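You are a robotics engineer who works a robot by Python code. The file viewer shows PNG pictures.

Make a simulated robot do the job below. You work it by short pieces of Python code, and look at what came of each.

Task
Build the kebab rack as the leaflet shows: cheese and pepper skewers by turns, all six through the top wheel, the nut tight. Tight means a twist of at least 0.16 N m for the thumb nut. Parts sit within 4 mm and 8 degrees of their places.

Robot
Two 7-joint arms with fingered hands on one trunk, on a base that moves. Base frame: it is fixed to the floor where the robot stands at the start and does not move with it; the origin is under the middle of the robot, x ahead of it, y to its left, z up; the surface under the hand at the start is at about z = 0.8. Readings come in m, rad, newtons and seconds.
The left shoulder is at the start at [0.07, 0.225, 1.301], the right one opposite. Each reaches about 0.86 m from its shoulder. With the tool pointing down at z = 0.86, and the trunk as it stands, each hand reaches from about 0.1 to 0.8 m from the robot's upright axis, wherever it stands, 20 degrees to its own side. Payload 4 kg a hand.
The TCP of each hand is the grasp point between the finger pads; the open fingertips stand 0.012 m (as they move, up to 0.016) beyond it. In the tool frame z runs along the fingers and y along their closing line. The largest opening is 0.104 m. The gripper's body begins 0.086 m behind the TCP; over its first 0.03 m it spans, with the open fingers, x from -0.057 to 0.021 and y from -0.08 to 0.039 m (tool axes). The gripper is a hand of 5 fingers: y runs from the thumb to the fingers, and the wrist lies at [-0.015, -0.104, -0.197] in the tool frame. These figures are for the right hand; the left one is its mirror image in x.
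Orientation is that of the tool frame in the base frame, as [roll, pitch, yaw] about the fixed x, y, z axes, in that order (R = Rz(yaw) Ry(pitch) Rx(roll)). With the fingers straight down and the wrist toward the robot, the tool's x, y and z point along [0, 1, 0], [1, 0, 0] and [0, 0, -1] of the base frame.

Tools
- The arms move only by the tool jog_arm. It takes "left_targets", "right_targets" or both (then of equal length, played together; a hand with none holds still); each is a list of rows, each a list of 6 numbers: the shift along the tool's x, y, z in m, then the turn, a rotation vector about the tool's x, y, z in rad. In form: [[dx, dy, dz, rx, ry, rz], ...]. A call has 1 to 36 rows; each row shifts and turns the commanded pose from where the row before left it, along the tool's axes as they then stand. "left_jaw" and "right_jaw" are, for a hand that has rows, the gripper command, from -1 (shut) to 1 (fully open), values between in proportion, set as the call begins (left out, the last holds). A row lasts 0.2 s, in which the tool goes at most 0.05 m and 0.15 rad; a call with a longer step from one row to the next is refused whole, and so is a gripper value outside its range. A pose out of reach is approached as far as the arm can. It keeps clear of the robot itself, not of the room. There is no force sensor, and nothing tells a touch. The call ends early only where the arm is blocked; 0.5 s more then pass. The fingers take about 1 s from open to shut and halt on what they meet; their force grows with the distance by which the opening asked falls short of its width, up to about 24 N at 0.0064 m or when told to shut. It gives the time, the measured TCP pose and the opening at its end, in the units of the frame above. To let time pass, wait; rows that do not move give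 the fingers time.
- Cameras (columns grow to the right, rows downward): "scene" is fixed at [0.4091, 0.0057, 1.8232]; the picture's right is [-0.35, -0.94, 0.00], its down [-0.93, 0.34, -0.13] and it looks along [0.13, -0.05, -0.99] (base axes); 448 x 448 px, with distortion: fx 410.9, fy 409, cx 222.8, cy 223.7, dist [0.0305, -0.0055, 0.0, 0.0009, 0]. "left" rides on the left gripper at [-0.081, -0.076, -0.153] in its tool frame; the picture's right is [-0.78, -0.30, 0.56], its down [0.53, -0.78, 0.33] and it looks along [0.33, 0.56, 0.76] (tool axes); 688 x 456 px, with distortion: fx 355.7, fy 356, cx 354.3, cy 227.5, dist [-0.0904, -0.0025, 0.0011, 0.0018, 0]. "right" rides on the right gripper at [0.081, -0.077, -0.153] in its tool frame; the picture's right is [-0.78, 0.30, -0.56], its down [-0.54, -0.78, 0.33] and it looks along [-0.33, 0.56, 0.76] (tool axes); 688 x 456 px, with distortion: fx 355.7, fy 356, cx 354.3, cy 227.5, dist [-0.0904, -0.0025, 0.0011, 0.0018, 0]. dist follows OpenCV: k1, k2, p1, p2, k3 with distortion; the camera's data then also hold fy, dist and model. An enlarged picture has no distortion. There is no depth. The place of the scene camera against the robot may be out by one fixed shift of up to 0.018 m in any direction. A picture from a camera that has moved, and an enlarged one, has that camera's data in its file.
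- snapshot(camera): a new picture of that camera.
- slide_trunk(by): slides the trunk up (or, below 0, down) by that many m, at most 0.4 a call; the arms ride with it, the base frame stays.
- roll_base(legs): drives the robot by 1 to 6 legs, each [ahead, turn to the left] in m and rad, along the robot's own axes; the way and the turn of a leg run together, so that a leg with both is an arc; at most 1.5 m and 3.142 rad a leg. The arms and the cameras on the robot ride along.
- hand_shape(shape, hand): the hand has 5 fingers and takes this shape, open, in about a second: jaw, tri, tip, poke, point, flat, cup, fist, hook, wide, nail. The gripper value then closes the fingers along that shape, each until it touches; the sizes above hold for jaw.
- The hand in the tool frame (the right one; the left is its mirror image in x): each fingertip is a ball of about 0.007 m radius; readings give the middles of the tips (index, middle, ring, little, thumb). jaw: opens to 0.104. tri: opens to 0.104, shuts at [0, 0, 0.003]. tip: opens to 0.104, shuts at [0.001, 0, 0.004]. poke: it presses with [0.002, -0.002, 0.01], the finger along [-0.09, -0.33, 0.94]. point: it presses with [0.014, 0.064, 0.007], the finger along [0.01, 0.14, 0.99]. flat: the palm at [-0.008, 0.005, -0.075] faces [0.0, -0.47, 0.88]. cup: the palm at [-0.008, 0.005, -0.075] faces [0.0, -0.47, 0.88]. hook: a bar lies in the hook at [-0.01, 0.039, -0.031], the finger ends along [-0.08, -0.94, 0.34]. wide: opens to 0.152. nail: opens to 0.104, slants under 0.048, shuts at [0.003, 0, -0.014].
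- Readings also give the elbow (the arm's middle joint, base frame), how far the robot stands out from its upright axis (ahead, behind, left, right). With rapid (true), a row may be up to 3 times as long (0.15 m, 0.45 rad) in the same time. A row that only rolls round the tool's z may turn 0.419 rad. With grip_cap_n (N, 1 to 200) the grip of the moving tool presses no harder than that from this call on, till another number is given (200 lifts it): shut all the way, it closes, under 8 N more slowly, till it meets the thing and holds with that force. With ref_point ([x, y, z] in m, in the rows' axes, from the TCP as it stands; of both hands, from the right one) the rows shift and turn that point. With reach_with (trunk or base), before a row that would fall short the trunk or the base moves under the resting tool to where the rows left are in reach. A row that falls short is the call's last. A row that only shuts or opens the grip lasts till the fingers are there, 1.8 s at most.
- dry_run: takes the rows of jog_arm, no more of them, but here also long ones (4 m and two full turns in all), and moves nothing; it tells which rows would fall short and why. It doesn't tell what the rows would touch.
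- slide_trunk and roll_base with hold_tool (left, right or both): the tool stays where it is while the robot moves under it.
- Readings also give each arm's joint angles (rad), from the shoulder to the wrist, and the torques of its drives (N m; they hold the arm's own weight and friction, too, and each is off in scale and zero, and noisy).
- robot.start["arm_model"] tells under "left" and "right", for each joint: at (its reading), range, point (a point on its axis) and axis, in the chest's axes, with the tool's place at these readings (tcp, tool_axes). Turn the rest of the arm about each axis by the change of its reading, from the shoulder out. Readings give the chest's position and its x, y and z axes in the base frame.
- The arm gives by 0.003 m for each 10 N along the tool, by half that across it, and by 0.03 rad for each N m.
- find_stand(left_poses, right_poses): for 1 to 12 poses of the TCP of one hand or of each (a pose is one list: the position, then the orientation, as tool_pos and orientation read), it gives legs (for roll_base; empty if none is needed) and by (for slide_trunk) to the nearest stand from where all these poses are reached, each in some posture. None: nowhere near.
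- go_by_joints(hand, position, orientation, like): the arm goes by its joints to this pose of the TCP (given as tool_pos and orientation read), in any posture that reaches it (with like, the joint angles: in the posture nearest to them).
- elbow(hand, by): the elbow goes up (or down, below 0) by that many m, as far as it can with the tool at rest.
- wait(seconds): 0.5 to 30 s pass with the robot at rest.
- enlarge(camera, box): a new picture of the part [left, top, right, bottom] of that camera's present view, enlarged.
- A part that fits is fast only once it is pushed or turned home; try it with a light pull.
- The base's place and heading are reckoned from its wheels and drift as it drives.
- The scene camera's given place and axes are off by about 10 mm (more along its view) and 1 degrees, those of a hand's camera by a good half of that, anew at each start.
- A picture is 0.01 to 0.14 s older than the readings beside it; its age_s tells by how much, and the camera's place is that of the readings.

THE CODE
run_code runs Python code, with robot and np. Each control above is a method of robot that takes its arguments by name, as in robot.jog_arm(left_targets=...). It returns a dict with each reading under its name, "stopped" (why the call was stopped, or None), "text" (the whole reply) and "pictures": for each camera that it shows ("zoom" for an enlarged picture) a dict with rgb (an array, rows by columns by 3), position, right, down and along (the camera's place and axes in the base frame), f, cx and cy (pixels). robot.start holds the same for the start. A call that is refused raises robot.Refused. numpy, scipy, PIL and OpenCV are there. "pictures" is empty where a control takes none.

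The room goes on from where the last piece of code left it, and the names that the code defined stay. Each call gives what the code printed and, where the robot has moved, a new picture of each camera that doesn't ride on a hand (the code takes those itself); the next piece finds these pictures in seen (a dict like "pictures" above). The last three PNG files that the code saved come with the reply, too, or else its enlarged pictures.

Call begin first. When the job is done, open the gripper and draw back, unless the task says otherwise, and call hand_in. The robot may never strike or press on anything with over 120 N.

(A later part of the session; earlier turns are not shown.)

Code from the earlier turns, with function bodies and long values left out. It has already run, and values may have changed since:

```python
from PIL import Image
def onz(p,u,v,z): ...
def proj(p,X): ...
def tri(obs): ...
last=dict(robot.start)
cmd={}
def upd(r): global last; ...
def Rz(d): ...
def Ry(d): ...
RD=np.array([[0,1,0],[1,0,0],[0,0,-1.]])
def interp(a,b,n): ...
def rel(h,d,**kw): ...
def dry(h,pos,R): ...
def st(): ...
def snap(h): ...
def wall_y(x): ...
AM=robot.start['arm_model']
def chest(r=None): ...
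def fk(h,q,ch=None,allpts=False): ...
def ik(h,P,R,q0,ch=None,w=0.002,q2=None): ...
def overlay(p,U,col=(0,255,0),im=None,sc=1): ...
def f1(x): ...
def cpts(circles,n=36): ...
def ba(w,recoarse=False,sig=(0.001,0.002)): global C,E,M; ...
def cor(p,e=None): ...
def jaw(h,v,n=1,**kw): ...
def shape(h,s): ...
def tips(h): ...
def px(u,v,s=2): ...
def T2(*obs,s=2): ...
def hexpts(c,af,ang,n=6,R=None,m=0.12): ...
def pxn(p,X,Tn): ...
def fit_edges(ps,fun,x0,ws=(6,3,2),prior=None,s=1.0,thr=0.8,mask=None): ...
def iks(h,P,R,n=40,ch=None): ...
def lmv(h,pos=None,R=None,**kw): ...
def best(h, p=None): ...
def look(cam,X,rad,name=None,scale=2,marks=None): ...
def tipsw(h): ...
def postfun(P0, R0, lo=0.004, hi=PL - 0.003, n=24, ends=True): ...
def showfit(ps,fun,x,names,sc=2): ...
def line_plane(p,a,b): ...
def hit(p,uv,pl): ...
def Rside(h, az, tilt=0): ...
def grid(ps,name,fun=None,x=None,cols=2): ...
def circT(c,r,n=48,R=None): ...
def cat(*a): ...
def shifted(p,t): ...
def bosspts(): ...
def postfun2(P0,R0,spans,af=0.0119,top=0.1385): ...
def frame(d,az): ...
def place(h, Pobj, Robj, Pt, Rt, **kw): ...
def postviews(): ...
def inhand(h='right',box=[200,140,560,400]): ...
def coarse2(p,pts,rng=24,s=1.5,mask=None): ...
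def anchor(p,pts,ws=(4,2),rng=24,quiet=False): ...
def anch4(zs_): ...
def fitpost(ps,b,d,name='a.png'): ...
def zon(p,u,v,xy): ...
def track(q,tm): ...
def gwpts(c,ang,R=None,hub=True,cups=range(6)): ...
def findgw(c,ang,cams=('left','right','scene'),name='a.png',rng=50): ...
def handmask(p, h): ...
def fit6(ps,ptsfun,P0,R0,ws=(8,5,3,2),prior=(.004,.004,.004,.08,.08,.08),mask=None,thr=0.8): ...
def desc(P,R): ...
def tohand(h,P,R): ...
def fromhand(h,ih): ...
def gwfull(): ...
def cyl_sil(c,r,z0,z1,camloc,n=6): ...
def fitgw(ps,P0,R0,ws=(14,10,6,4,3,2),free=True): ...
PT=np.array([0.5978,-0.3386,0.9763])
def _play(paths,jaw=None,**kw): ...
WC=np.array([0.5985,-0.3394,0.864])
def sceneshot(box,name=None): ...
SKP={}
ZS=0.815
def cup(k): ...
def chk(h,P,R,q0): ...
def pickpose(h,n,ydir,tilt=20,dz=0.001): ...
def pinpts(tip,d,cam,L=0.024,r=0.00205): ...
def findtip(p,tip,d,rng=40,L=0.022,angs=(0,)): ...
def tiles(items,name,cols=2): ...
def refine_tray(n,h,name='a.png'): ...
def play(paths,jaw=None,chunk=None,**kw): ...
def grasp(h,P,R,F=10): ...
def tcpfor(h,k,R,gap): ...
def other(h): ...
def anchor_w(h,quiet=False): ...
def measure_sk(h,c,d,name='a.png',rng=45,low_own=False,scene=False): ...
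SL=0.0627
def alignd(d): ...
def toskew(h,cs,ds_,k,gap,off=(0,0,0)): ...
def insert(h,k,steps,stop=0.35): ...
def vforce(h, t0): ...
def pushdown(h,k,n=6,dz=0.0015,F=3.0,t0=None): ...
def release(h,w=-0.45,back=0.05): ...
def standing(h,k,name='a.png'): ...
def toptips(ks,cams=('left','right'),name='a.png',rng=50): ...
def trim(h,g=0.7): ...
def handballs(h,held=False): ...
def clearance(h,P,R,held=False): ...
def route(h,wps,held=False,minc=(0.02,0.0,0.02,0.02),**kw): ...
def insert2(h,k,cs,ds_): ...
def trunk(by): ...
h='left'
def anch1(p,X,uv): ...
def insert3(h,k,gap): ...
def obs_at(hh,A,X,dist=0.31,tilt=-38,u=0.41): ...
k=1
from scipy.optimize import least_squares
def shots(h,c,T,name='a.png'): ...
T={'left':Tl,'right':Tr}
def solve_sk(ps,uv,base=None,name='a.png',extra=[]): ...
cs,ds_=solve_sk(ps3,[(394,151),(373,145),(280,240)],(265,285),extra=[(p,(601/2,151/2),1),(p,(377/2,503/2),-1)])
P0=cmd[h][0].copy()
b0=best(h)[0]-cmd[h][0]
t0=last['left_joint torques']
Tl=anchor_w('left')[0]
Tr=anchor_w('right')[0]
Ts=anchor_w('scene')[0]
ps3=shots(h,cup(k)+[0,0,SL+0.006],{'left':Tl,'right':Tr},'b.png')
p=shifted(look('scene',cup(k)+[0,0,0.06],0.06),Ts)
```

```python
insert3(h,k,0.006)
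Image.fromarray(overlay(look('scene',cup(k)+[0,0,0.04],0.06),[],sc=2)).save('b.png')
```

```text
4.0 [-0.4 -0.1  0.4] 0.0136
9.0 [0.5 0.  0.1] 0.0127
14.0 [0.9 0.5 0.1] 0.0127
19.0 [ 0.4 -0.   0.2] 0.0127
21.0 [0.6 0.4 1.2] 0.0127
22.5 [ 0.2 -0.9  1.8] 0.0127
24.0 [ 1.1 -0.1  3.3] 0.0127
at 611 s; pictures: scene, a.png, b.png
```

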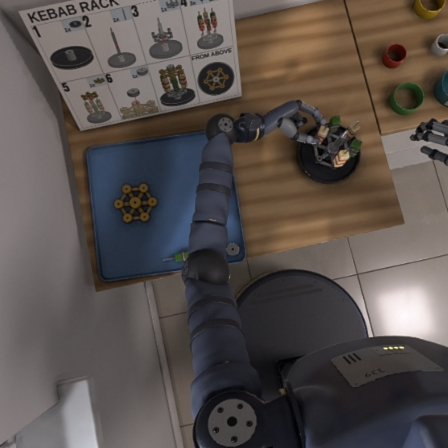

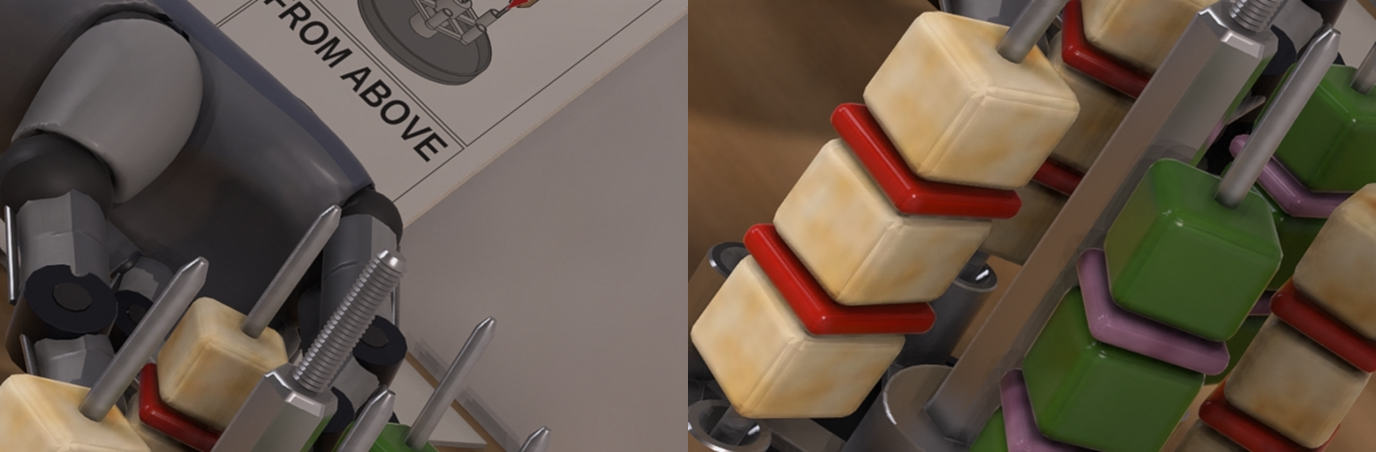

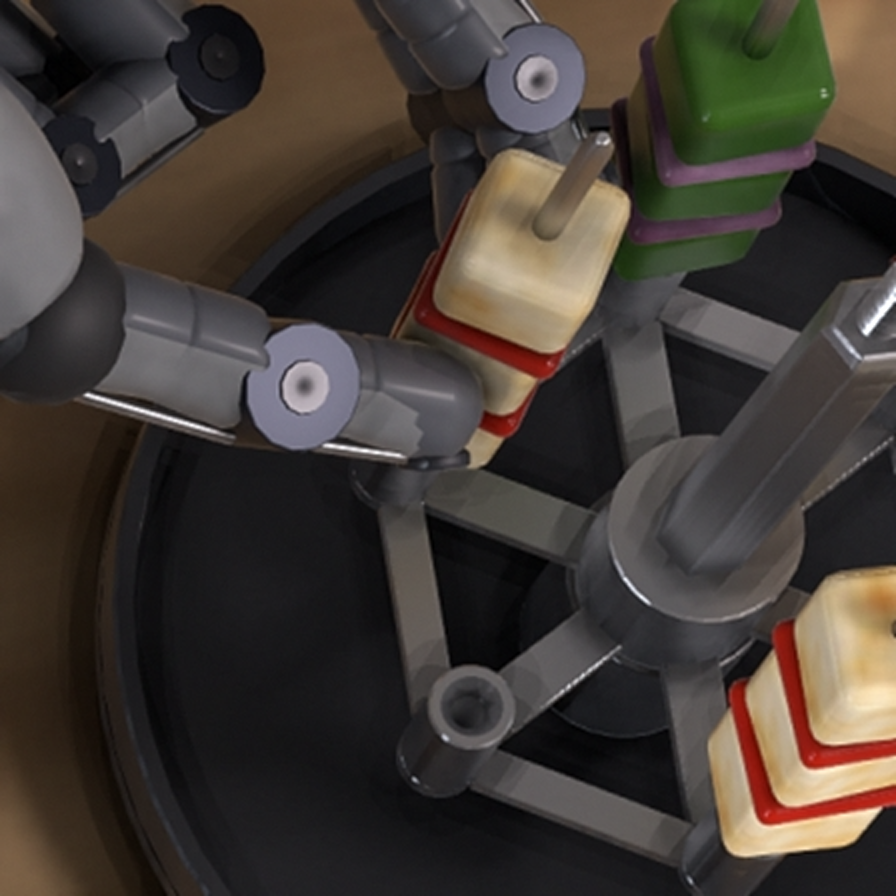

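```python
rel(h,[0,0,0.0015]); jaw(h,-0.53,grip_cap_n=200); print(last['left_width'])
z=cmd[h][1][:,2].copy(); z[2]=0; z/=np.linalg.norm(z)
print(lmv(h,cmd[h][0]-z*0.02+[0,0,0.003],ds=0.005)); print(lmv(h,cmd[h][0]-z*0.025+[0,0.01,0.02],ds=0.01))
print(route(h,[([0.66,-0.21,0.99],Rside('left',-115,30))])); st()
TT=toptips([0,1,3,4,5],cams=('scene','right'),name='b.png',rng=50)
Image.fromarray(overlay(look('scene',WC+[0,0,0.05],0.085),[],sc=2)).save('a.png')
```

```text
0.0239
True
True
True
left [ 0.6595 -0.2106  0.9889] err [-0.5 -0.6 -1.1] [ 0.4182  0.3325 -0.3332] w 0.0239 
   q [0.599, 0.424, -0.49, 1.56, 1.391, -1.005, 0.459] elb [0.3909, 0.1574, 0.9878]
right [ 0.52   -0.4644  0.9906] err [ 0.4405  0.9155 -1.4048] [-0.0675  0.0065 -0.1873] w 0.0257 
   q [-0.162, 1.431, -0.305, 2.204, 2.485, 0.087, -1.295] elb [0.0827, -0.7078, 1.1769]
t 616.4 chest [0.0858, -0.152, 1.2314] [0.0882, -0.1522, -0.152] [0.643, 0.27, 0.428, 0.624]
0 [  0.4   6.7 104.1] [0.49 0.49]
1 [  4.6  -1.4 104.2] [0.6 0.6]
3 [  4.5  -5.  104.4] [0.52 0.52]
4 [ -0.1   4.8 105. ] [1.17 1.17]
5 [ 1.3  4.5 99.3] [0.88 0.88]
at 616 s; pictures: scene, a.png
```

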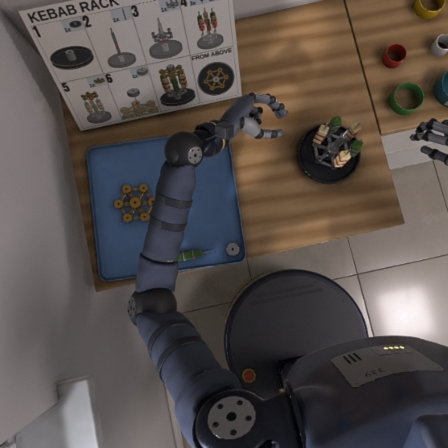

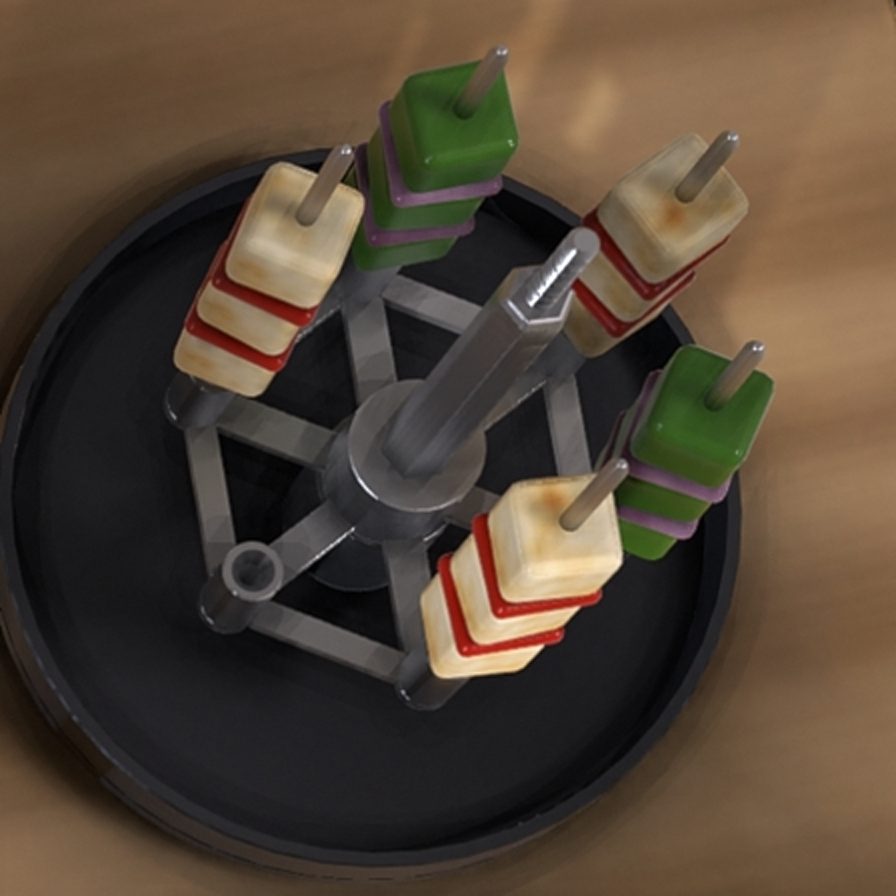

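```python
print(route(h,[([0.66,-0.08,0.98],Rside('left',-95,60)),([0.64,0.10,0.93],Rz(0)@RD@Ry(20))])); st()
print(SKP['g2'])
p=look('scene',(SKP['g2'][0]+SKP['g2'][1])/2,0.12); Image.fromarray(overlay(p,proj(p,list(SKP['g2'])),sc=2)).save('a.png')
```

```text
ELBOW GUARD [0.3824, 0.1924, 1.0067]
elbow lowered [0.3824, 0.1924, 1.0067] -> [0.3646, 0.1404, 0.964]
ELBOW GUARD [0.353, 0.2159, 0.9903]
elbow lowered [0.353, 0.2159, 0.9903] -> [0.3434, 0.1451, 0.95]
ELBOW GUARD [0.3331, 0.203, 0.9687]
elbow lowered [0.3331, 0.203, 0.9687] -> [0.3199, 0.1179, 0.9336]
True
left [0.6418 0.0982 0.931 ] err [ 1.8 -1.8  1. ] [ 0.2264  0.354  -0.2022] w 0.0239 
   q [0.283, 0.326, -0.096, 2.056, -0.091, -1.737, 0.089] elb [0.3073, 0.1478, 0.9334]
right [ 0.5198 -0.4643  0.9907] err [ 0.2405  1.0155 -1.3048] [-0.0675  0.0065 -0.1873] w 0.0257 
   q [-0.162, 1.433, -0.305, 2.204, 2.485, 0.087, -1.295] elb [0.083, -0.7111, 1.1732]
t 625.9 chest [0.0855, -0.1528, 1.232] [0.0882, -0.1522, -0.152] [0.57, 0.27, 0.394, 0.624]
(array([0.4866, 0.1256, 0.8145]), array([0.47  , 0.0014, 0.8145]))
at 626 s; pictures: scene, a.png
```

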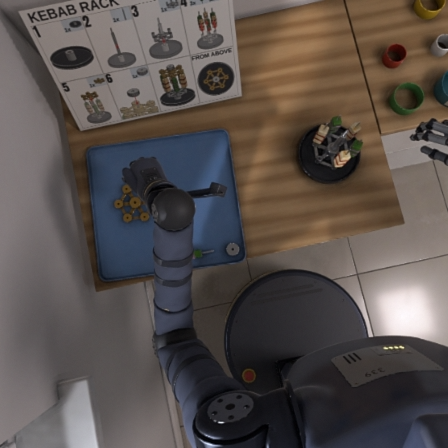

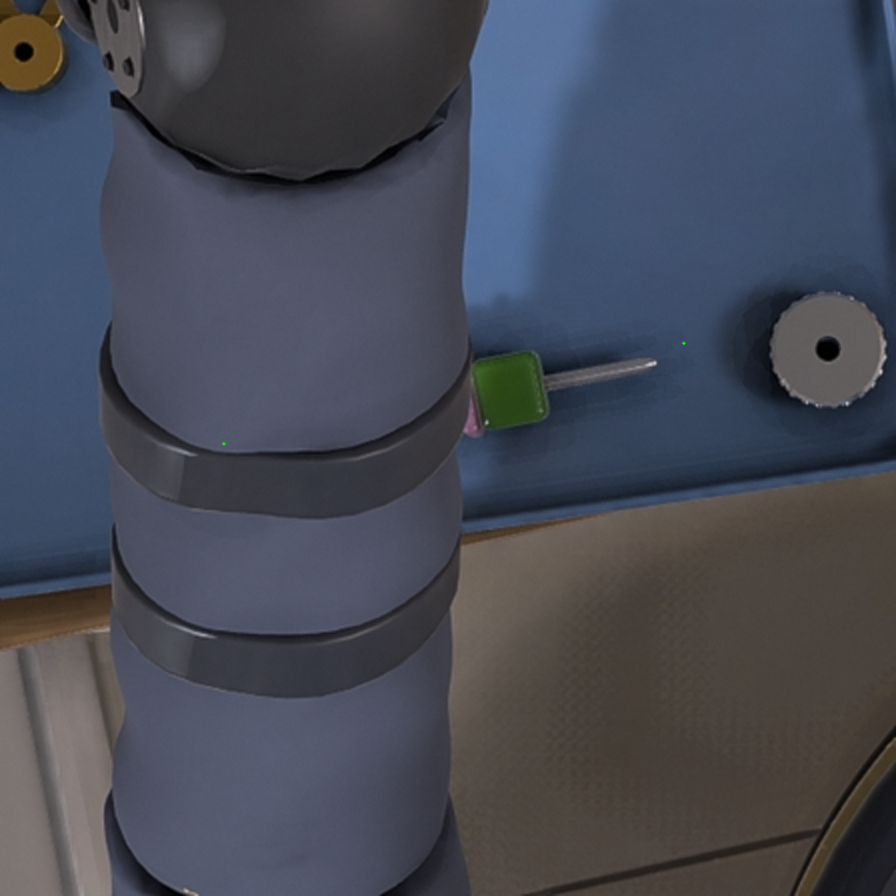

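```python
Bp=onz(p,655/2,363/2,ZS); Bq=onz(p,547/2,383/2,ZS); dd=(Bq-Bp)/np.linalg.norm(Bq-Bp); SKP['g2']=(Bp+dd*0.1253,Bp); print(SKP['g2'])
P,R=pickpose('left','g2',0); print(P,R)
print(dry(h,P+[0,0,0.04],R)[:600])
```

```text
(array([0.4878, 0.1338, 0.815 ]), array([0.4673, 0.0102, 0.815 ]))
[0.4774 0.0709 0.8191] [[ 0.1541  0.9865  0.0561]
 [ 0.927  -0.164   0.3374]
 [ 0.342   0.     -0.9397]]
every row is in reach
left fingertips at the last pose, as now bent (base frame): [[0.496, 0.062, 0.853], [0.5, 0.079, 0.859], [0.472, 0.078, 0.92], [0.471, 0.086, 0.931], [0.458, 0.077, 0.857]]
at 626 s; pictures: scene
```

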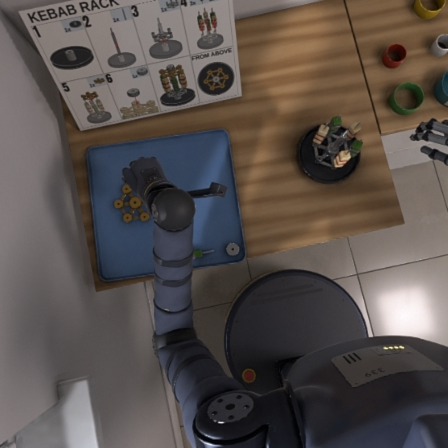

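```python
q0=last['left_joints'] if 'left_joints' in last else [v for k_,v in last.items() if 'left' in k_ and 'joint' in k_ and 'torque' not in k_][0]
ch=chest()
for dz in (0,0.07):
  for q2 in (0.2,0.35,0.5,0.7):
    c2=(ch[0]+[0,0,dz],ch[1]); q,e=ik(h,P,R,q0,c2,q2=q2); pts=fk(h,q,c2,True)[2]
    print(dz,q.round(2),round(e,4),pts[3].round(3),round(wall_y(pts[3][0])-pts[3][1],3))
print(AM['left']['range'])
p=snap('right'); p2=snap('left')
Image.fromarray(np.hstack([p['rgb'],p2['rgb']])).save('a.png')
```

```text
0 [-0.42  0.2  -0.09  2.34 -0.26 -1.3   0.07] 0.0 [0.084 0.14  0.929] 0.217
0 [-0.4   0.35 -0.17  2.34 -0.25 -1.34  0.23] 0.0 [0.102 0.184 0.938] 0.171
0 [-0.36  0.5  -0.27  2.34 -0.22 -1.38  0.39] 0.0 [0.126 0.224 0.952] 0.127
0 [-0.28  0.7  -0.42  2.34 -0.18 -1.43  0.61] 0.0 [0.166 0.271 0.979] 0.074
0.07 [-0.46  0.2  -0.12  2.14 -0.32 -1.08  0.17] 0.0 [0.073 0.141 1.003] 0.218
0.07 [-0.43  0.35 -0.22  2.14 -0.32 -1.13  0.34] 0.0 [0.093 0.184 1.011] 0.171
0.07 [-0.38  0.5  -0.33  2.14 -0.31 -1.18  0.51] 0.0 [0.119 0.224 1.024] 0.128
0.07 [-0.27  0.7  -0.53  2.14 -0.28 -1.25  0.75] 0.0 [0.166 0.27  1.048] 0.075
[[-1.15192, 2.96706], [-0.40143, 2.56563], [-2.56563, 2.56563], [0.03491, 2.51327], [-2.86234, 2.86234], [-2.00713, 2.00713], [-3.00197, 3.00197]]
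at 626 s; pictures: a.png
```

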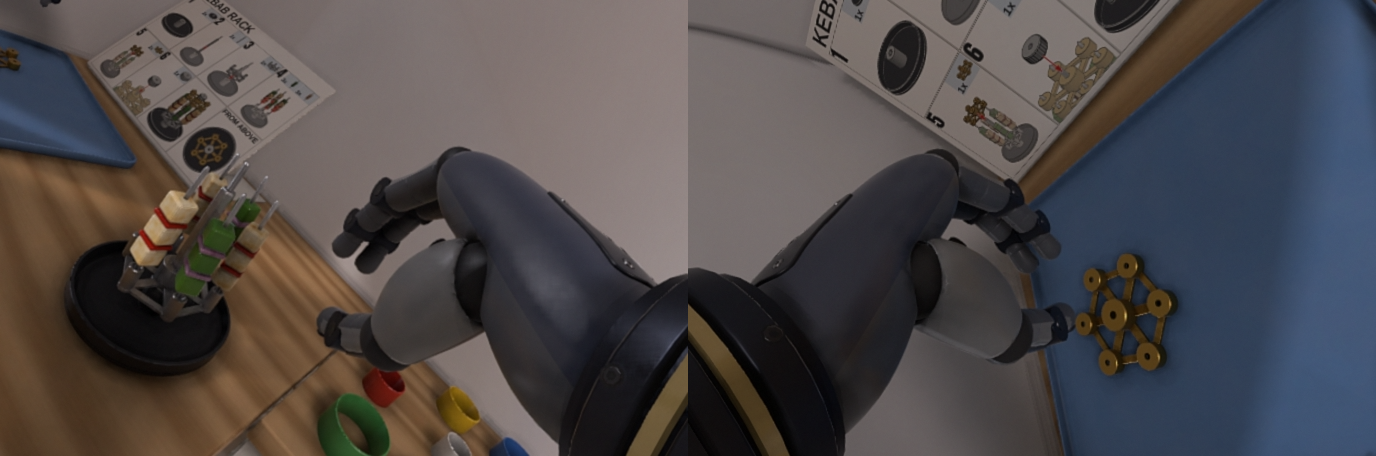

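```python
def safe_l(P,R,n,gmin=0.16):
    for p_ in interp(cmd['left'],(np.array(P,float),R),n):
        if not lmv('left',p_[0],p_[1]): return False
        e=last['left_elbow']; g=wall_y(e[0])-e[1]
        if g<gmin: upd(robot.elbow(hand='left',by=-0.025)); print('tuck',e,'->',last['left_elbow'])
    return True
jaw(h,-0.38,grip_cap_n=200)
print(safe_l(P+[0,0,0.06],R,6)); trim(h); print(safe_l(P+[0,0,0.03],R,1)); st()
o=refine_tray('g2','left','b.png'); print(o)
p1=look('left',P,0.09); Image.fromarray(overlay(p1,proj(p1,list(SKP['g2'])),sc=2)).save('a.png')
```

```text
True
True
left [0.4764 0.0721 0.8482] err [-0.989   1.1839 -0.901 ] [ 0.406   0.0185 -0.2014] w 0.0299 
   q [-0.36, 0.349, -0.159, 2.424, -0.216, -1.456, 0.18] elb [0.1142, 0.184, 0.9298]
right [ 0.5187 -0.4656  0.9902] err [-0.8595 -0.2845 -1.8048] [-0.1186 -0.0195 -0.0727] w 0.0257 
   q [-0.162, 1.433, -0.305, 2.204, 2.485, 0.087, -1.295] elb [0.083, -0.7111, 1.1732]
t 631.6 chest [0.0861, -0.1515, 1.2309] [0.0882, -0.1522, -0.152] [0.513, 0.27, 0.399, 0.624]
[ 1.2631 -2.0965  0.    ] 0.76
[-0.921  -0.0921  0.    ] 3.31
len 0.12370588568005719
[array([0.4891, 0.1317, 0.815 ]), array([0.4664, 0.0101, 0.815 ])]
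at 632 s; pictures: scene, b.png, a.png
```

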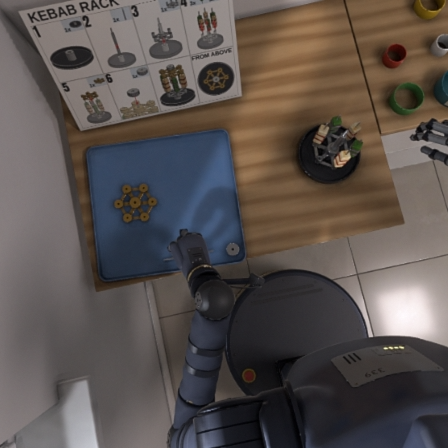

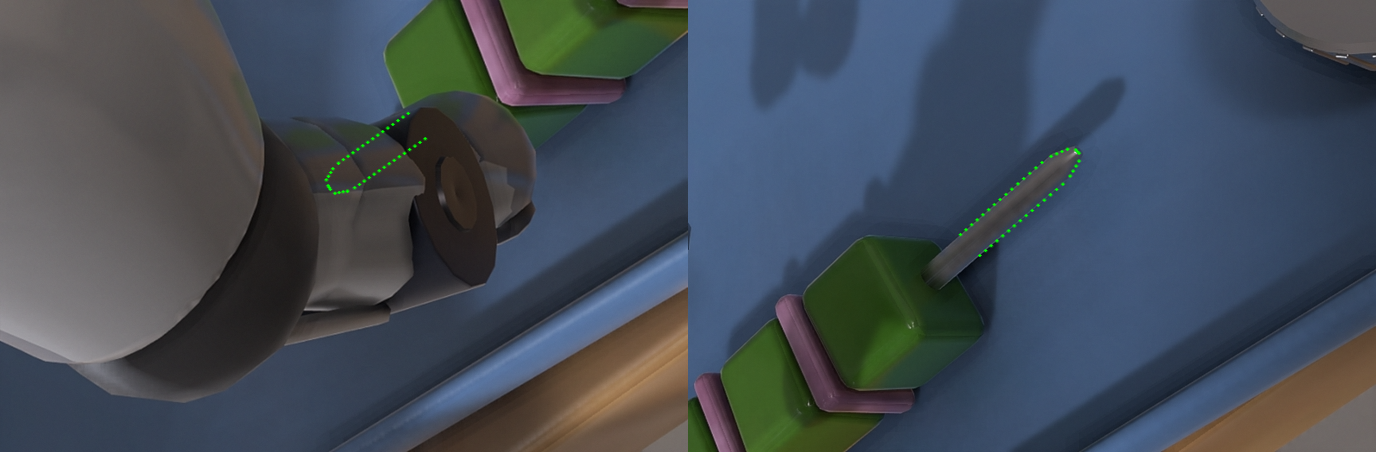

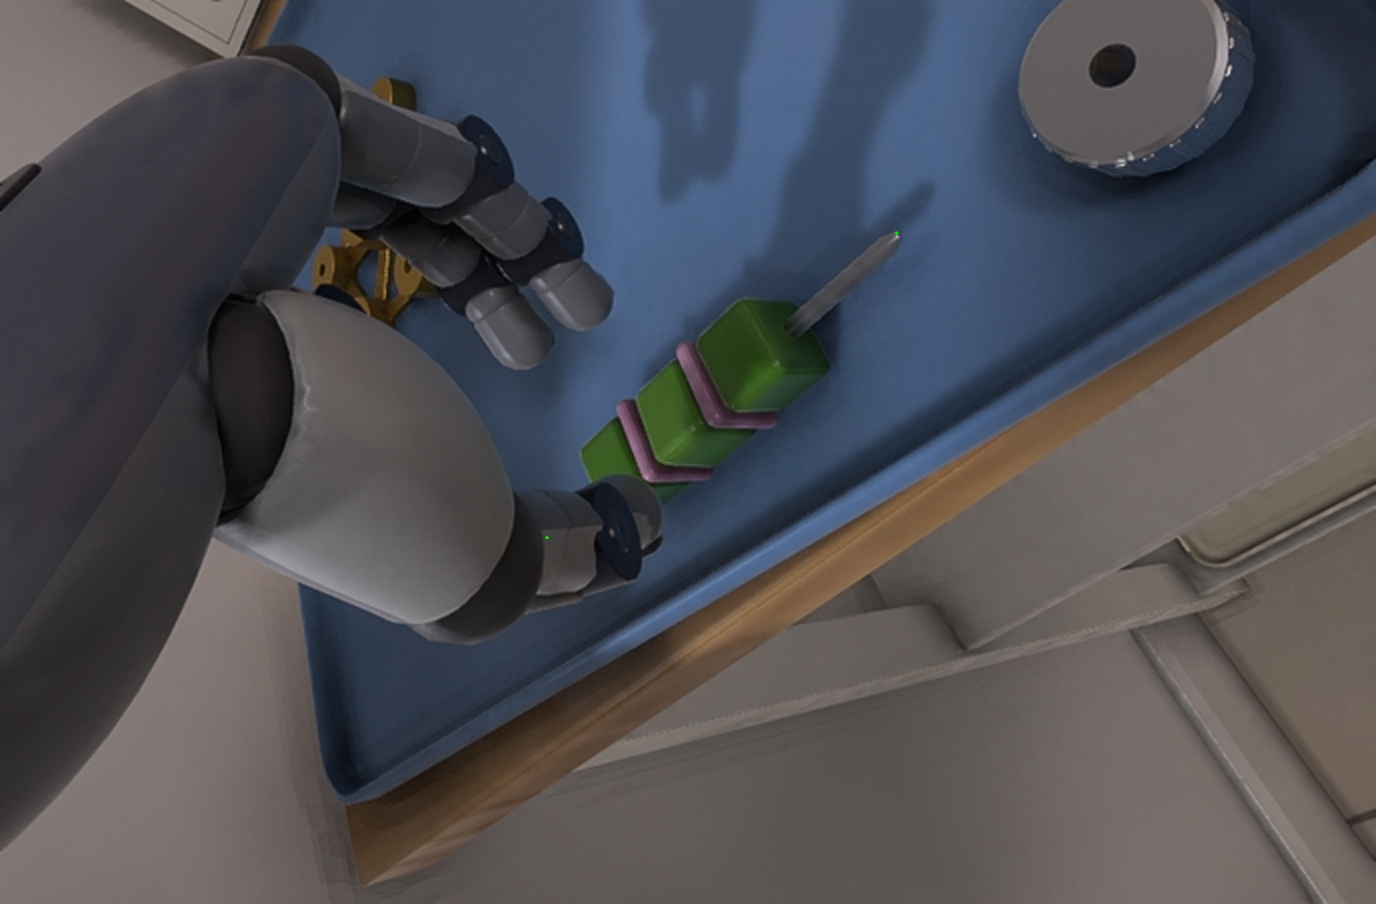

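```python
jaw(h,-0.48,grip_cap_n=200); print(last['left_width'],tips(h)[[0,1,4]].ravel()*1000)
trim(h); grasp(h,P+[0.0003,0,0],R); st()
```

```text
0.0262 [-10.   19.7   4.7   8.8  20.4   3.1   0.  -16.3   2.1]
True [ 0.003  -0.0008  0.0016] [1.05, 2.37, 1.64, 7.34, -0.39, 0.61, 0.18]
0.0154 [ -7.7  15.3   3.9   9.4  14.1   3.9   0.  -16.1   3. ]
0.0139 [ -7.7  15.3   3.9   9.4  14.1   3.9  -0.6 -15.8   2.8]
0.014 [ -7.9  14.2   3.6   7.7  13.3   3.3   0.2 -16.3   3. ]
left [0.4787 0.072  0.8526] err [1.011  1.0839 0.499 ] [ 0.3495  0.028  -0.2014] w 0.014 
   q [-0.349, 0.346, -0.155, 2.435, -0.211, -1.473, 0.169] elb [0.1174, 0.1805, 0.9302]
right [ 0.5189 -0.4656  0.9901] err [-0.6595 -0.2845 -1.9048] [-0.1186 -0.0195 -0.0727] w 0.0257 
   q [-0.162, 1.433, -0.305, 2.204, 2.485, 0.087, -1.295] elb [0.083, -0.7111, 1.1732]
t 638.6 chest [0.0863, -0.1515, 1.2309] [0.0882, -0.1522, -0.152] [0.513, 0.27, 0.398, 0.624]
at 639 s; pictures: scene, a.png
```

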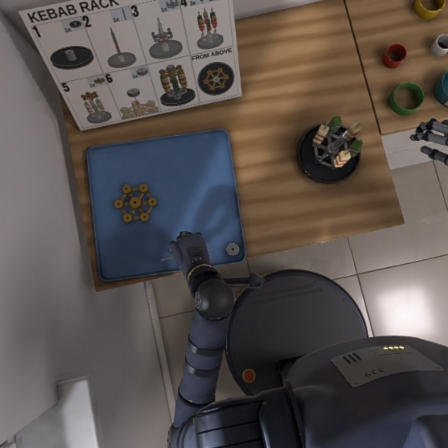

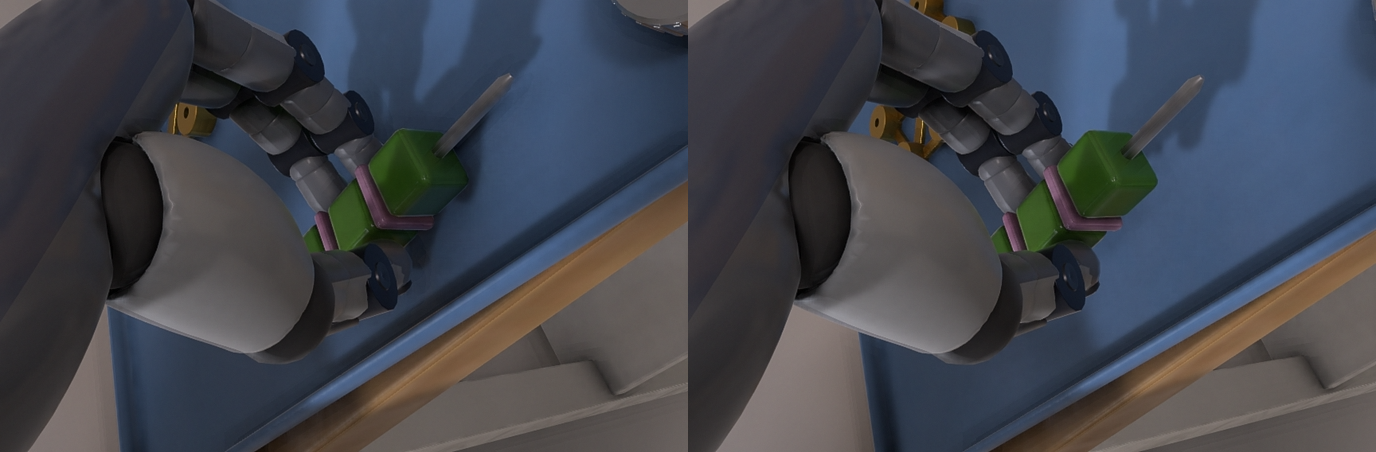

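```python
k=2; Rk=Rside('left',-73.85,20)
Po,Ro,Cc,y=obs_at('right',190,WC+[0,0,0.05],0.31); print(Po,Cc,y,clearance('right',Po,Ro)); print(dry('right',Po,Ro)[:100])
print(route('right',[(Po,Ro)]))
print(safe_l([0.58,0.03,0.92],cmd[h][1],4))
print(route(h,[([0.62,-0.10,1.01],Rside('left',-90,60)),([0.60,-0.20,1.08],Rside('left',-80,30)),(tcpfor(h,k,Rk,0.155),Rk)],held=True)); st()
trim(h); lmv(h,tcpfor(h,k,Rk,0.115),Rk,ds=0.015); trim(h)
Tl=anchor_w('left')[0]; Tr=anchor_w('right')[0]; Ts=anchor_w('scene')[0]
grid([look('right',cup(k)+[0,0,0.11],0.15),look('left',cup(k)+[0,0,0.12],0.12)],'c.png')
ps3=shots(h,cup(k)+[0,0,SL+0.115],{'left':Tl,'right':Tr},'b.png')
p=shifted(look('scene',cup(k)+[0,0,SL+0.115],0.07),Ts); Image.fromarray(overlay(p,[],sc=2)).save('a.png')
```

```text
[ 0.4966 -0.4371  0.9873] [ 0.3296 -0.3868  1.0607] 10.898776948960972 [0.0571 0.1364 0.6904 1.    ]
every row is in reach
right fingertips at the last pose, as now bent (base frame): [[0.513, -0.424, 
True
True
True
left [ 0.5866 -0.2979  1.0823] err [ 0.6497 -1.8374 -1.0669] [ 0.2574  0.0858 -0.4139] w 0.013 
   q [0.379, 0.108, -0.7, 2.178, -0.073, -1.162, 1.738] elb [0.3285, 0.0613, 0.9299]
right [ 0.4969 -0.436   0.9868] err [ 0.3146  1.1492 -0.4713] [ 0.1601 -0.2239  0.1134] w 0.0257 
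   q [-0.024, 1.367, -0.586, 2.445, 2.686, 0.642, -1.567] elb [0.0845, -0.7062, 1.1534]
t 649.2 chest [0.0862, -0.1511, 1.2309] [0.0882, -0.1522, -0.152] [0.554, 0.27, 0.324, 0.619]
anchor left [-0.4  -0.59  0.1 ] 1.11 (96, 0.6444963164740041, 0.6666666666666666)
anchor right [1.59 0.86 2.48] 1.48 (118, 0.8267248132003091, 0.6016949152542372)
anchor scene [-0.59  8.58 -3.16] 1.12 (103, 0.8659044424804608, 0.6019417475728155)
not in view
Traceback (most recent call last):
  File "code137", line 9, in <module>
    ps3=shots(h,cup(k)+[0,0,SL+0.115],{'left':Tl,'right':Tr},'b.png')
  File "code127", line 4, in shots
    tip=c+s_*np.array([0,0,SL]); ps.append(shifted(look(cam,tip-[0,0,s_*0.008],0.03),T[cam]))
                                           ~~~~~~~^^^^^^^^^^^^^^^^^^^^^^^^^^^^^^^^^^^^^^^^^^
  File "code47", line 7, in shifted
    q=dict(p); q['position']=np.array(p['position'])+t; return q
TypeError: 'NoneType' object is not iterable
at 651 s; pictures: scene, c.png
```

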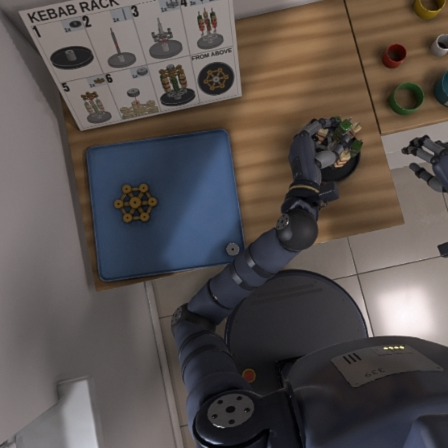

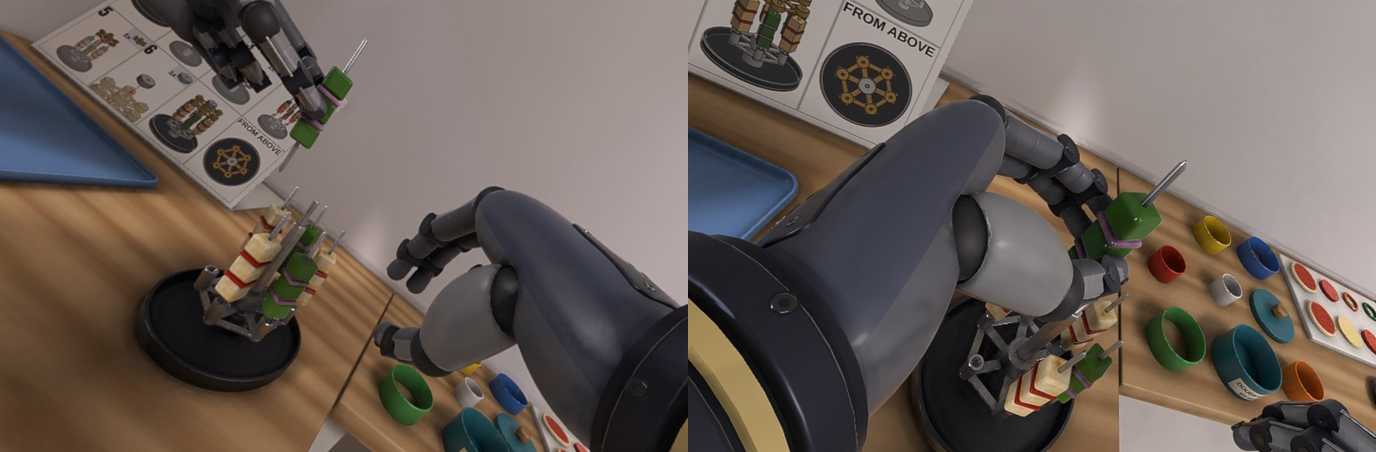

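```python
lmv(h,tcpfor(h,k,Rk,0.08),Rk,ds=0.012); trim(h)
Tl=anchor_w('left')[0]; Tr=anchor_w('right')[0]; Ts=np.array([0.0004,-0.0004,0.0002])
ps3=shots(h,cup(k)+[0,0,SL+0.08],{'left':Tl,'right':Tr},'b.png')
p=shifted(look('scene',cup(k)+[0,0,SL+0.06],0.07),Ts); Image.fromarray(overlay(p,proj(p,[PT,cup(k)]),sc=2)).save('a.png')
```

```text
anchor left [ 1.2  -1.23  1.18] 1.15 (84, 0.8029367256870663, 0.6071428571428571)
anchor right [1.64 0.51 2.45] 1.47 (115, 0.8019383014340222, 0.6782608695652174)
at 652 s; pictures: scene, b.png, a.png
```

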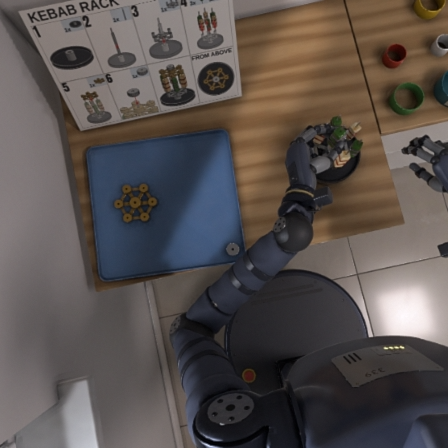

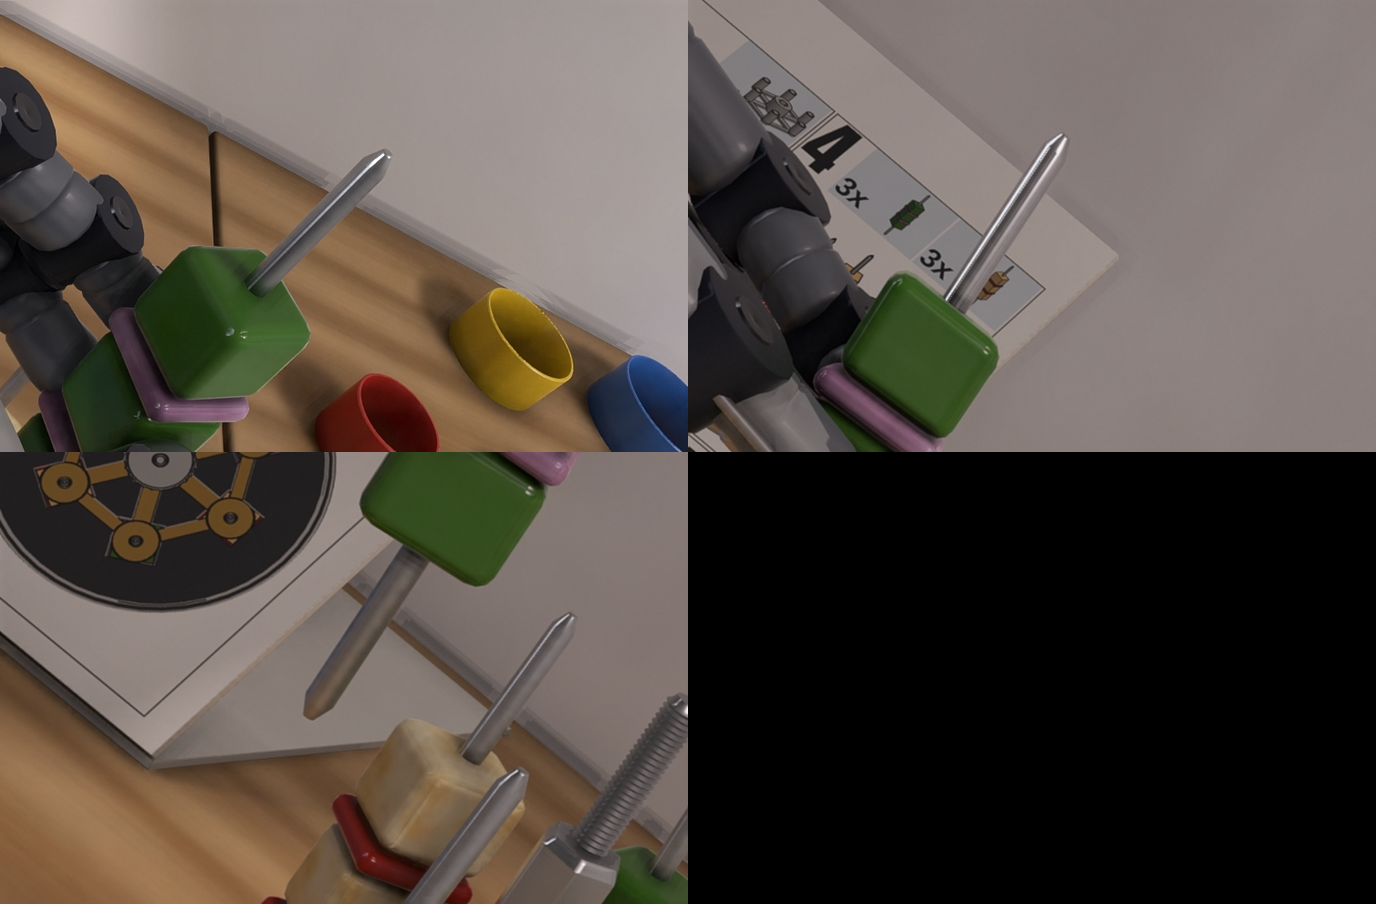

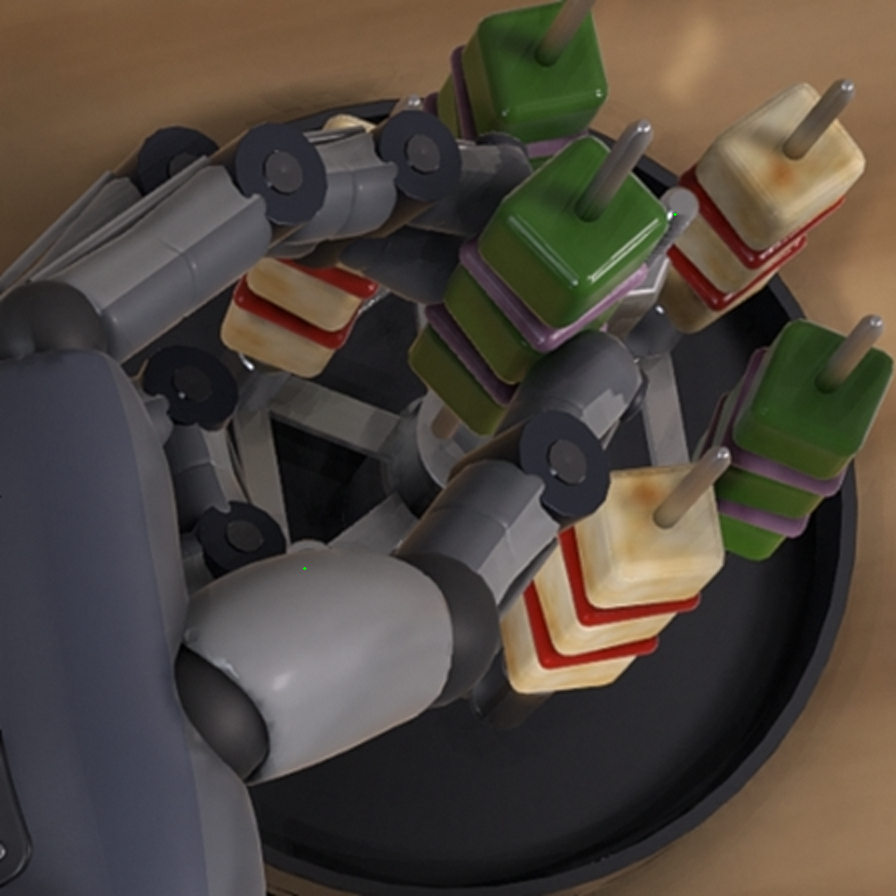

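```python
print(proj(ps3[2],PT))
cs,ds_=solve_sk(ps3,[(387,153),(1063-688,136),(310,717-452)],(256,287),extra=[(p,(641/2,129/2),1),(p,(438/2,434/2),-1)]); print((cs-cup(k))*1000)
for a_,b_ in (((545,345),(645,272)),((463,255),(540,345))):
    A=onz(p,a_[0]/2,a_[1]/2,cs[2]+0.011); B=onz(p,b_[0]/2,b_[1]/2,cs[2]+0.011); print(np.degrees(np.arctan2(*(B-A)[[1,0]]))%90)
place(h,cs,np.eye(3),cup(k)+[0,0,SL+0.075],alignd(ds_),ds=0.005,da=0.03)
P0=cmd[h][0].copy(); b0=best(h)[0]-cmd[h][0]; t0=last['left_joint torques']
lmv(h,P0-[0,0,0.04],ds=0.008); print(vforce(h,t0).round(1)); t0=last['left_joint torques']
Image.fromarray(overlay(look('scene',cup(k)+[0,0,0.08],0.07),[],sc=2)).save('a.png')
```

```text
[[675.497  262.9152]]
res px [ 2.4 -3.4 -1.3 -0.3 -0.5  3.4 -0.3  1.1 -2.1  0.8 -1.9] lean [1.86 0.18]
[ -1.0652  -1.4191 145.6086]
16.382976063558374
18.37225277069703
[0.2 1.2 1. ]
at 654 s; pictures: scene, a.png
```

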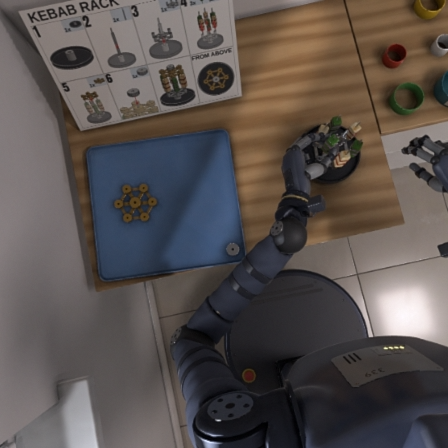

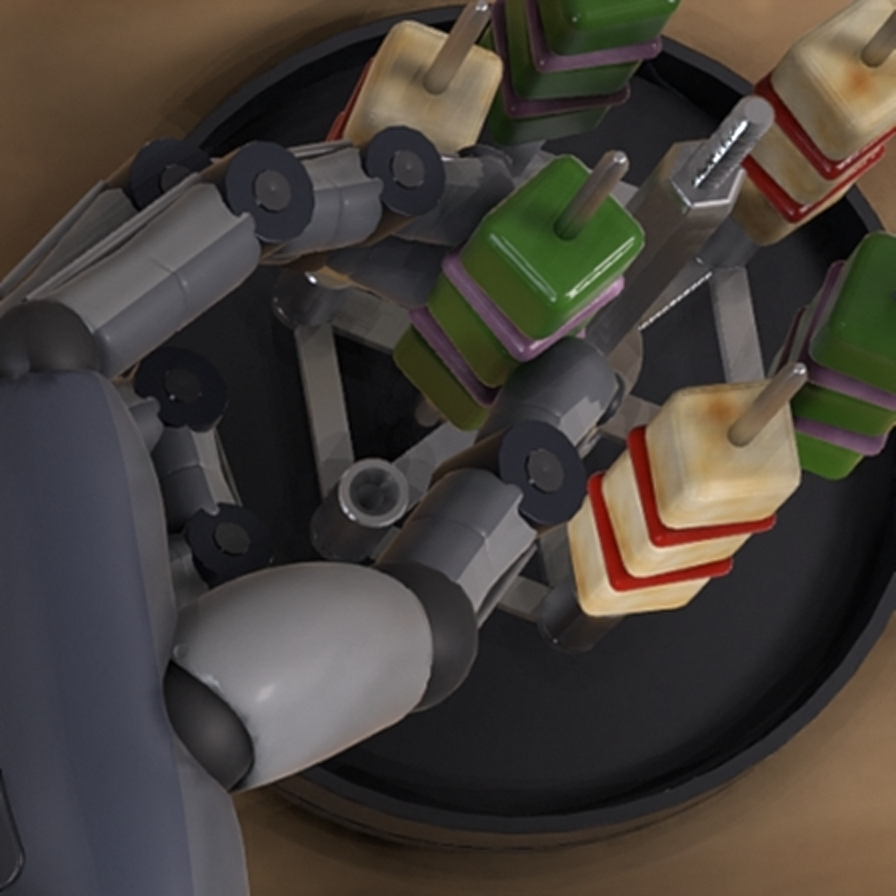

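```python
lmv(h,P0-[0,0,0.055],ds=0.005); print(vforce(h,t0).round(1)); lmv(h,P0-[0,0,0.069],ds=0.005); print(vforce(h,t0).round(1),(best(h)[0]-cmd[h][0]-b0)*1000)
pr2=look('right',cup(k)+[0,0,0.008],0.018); p=shifted(look('scene',cup(k)+[0,0,0.05],0.045),Ts)
Image.fromarray(overlay(pr2,proj(pr2,[cup(k),cup(k)+[0,0,0.006]]),sc=1)).save('b.png')
Image.fromarray(overlay(p,proj(p,[cup(k),cup(k)+[0,0,0.006],cup(k)+[0,0,0.006+2*SL],PT]),sc=2)).save('a.png')
grid([look('right',cup(k)+[0,0,0.07],0.08),look('left',cup(k)+[0,0,0.07],0.08)],'c.png')
```

```text
[ 3.3 -3.4 -1. ]
[ 0.2 -0.6 -0. ] [ 0.6046  0.8783 -1.4099]
at 656 s; pictures: scene, b.png, a.png, c.png
```

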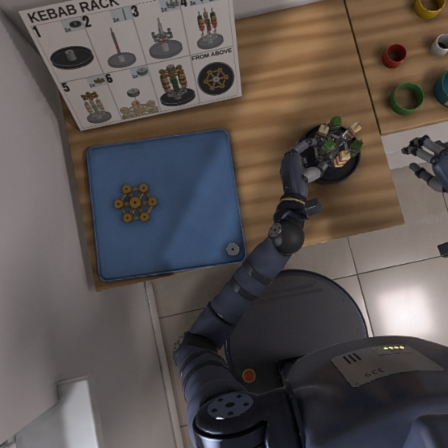

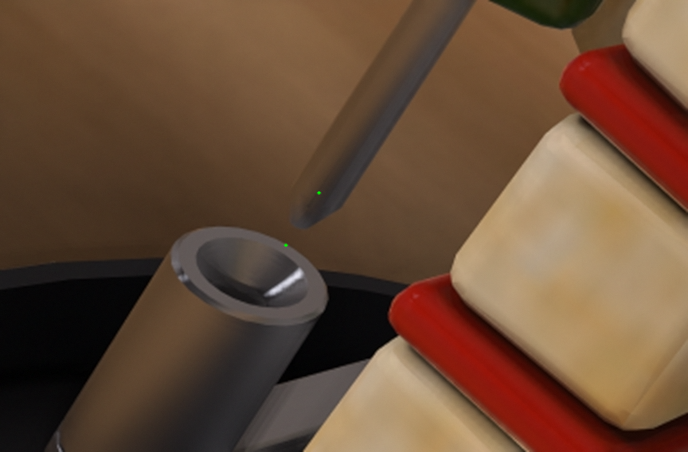

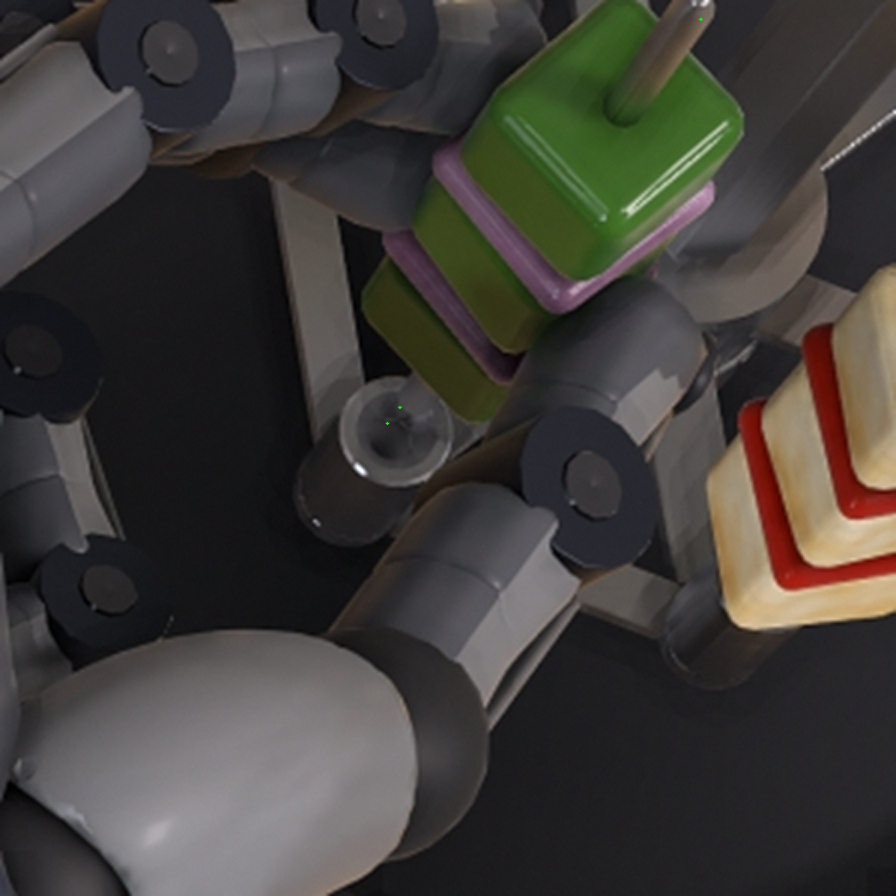

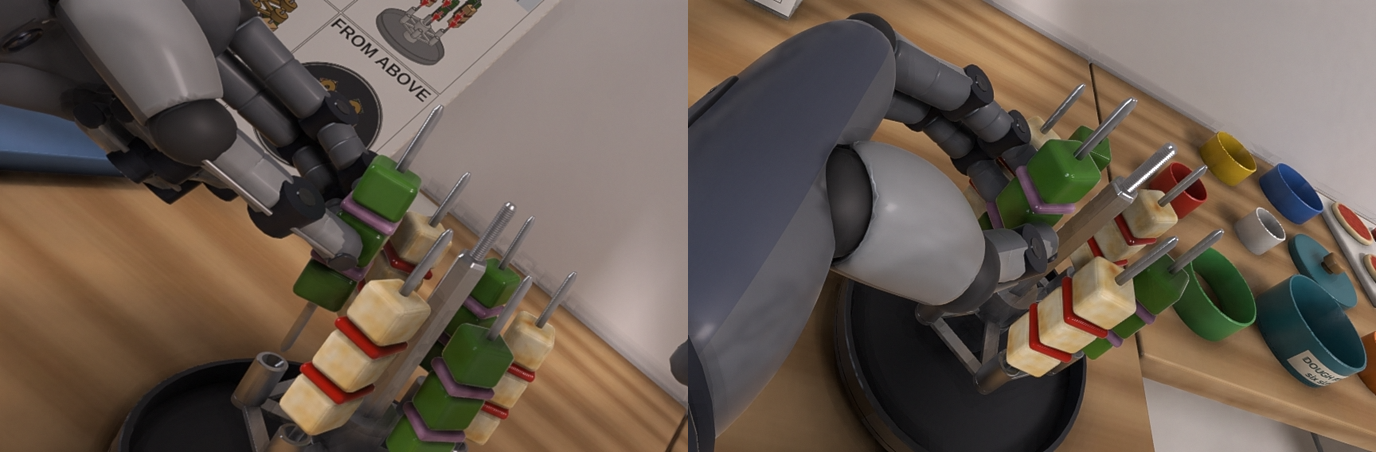

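```python
rel(h,[-0.0009,0.0012,0]); insert3(h,k,0.006)
Image.fromarray(overlay(look('scene',cup(k)+[0,0,0.05],0.07),[],sc=2)).save('b.png')
```

```text
4.0 [ 0.2 -0.6 -0.8] 0.0133
9.0 [ 1.6 -1.5 -0.3] 0.0133
14.0 [ 0.6 -1.  -0.6] 0.0133
19.0 [ 1.5 -1.3 -1.2] 0.0133
21.0 [ 1.8 -1.8  1.8] 0.0133
22.5 [ 1.8 -0.9  3. ] 0.0133
24.0 [1.1 0.5 5.7] 0.0148
at 663 s; pictures: scene, a.png, b.png
```

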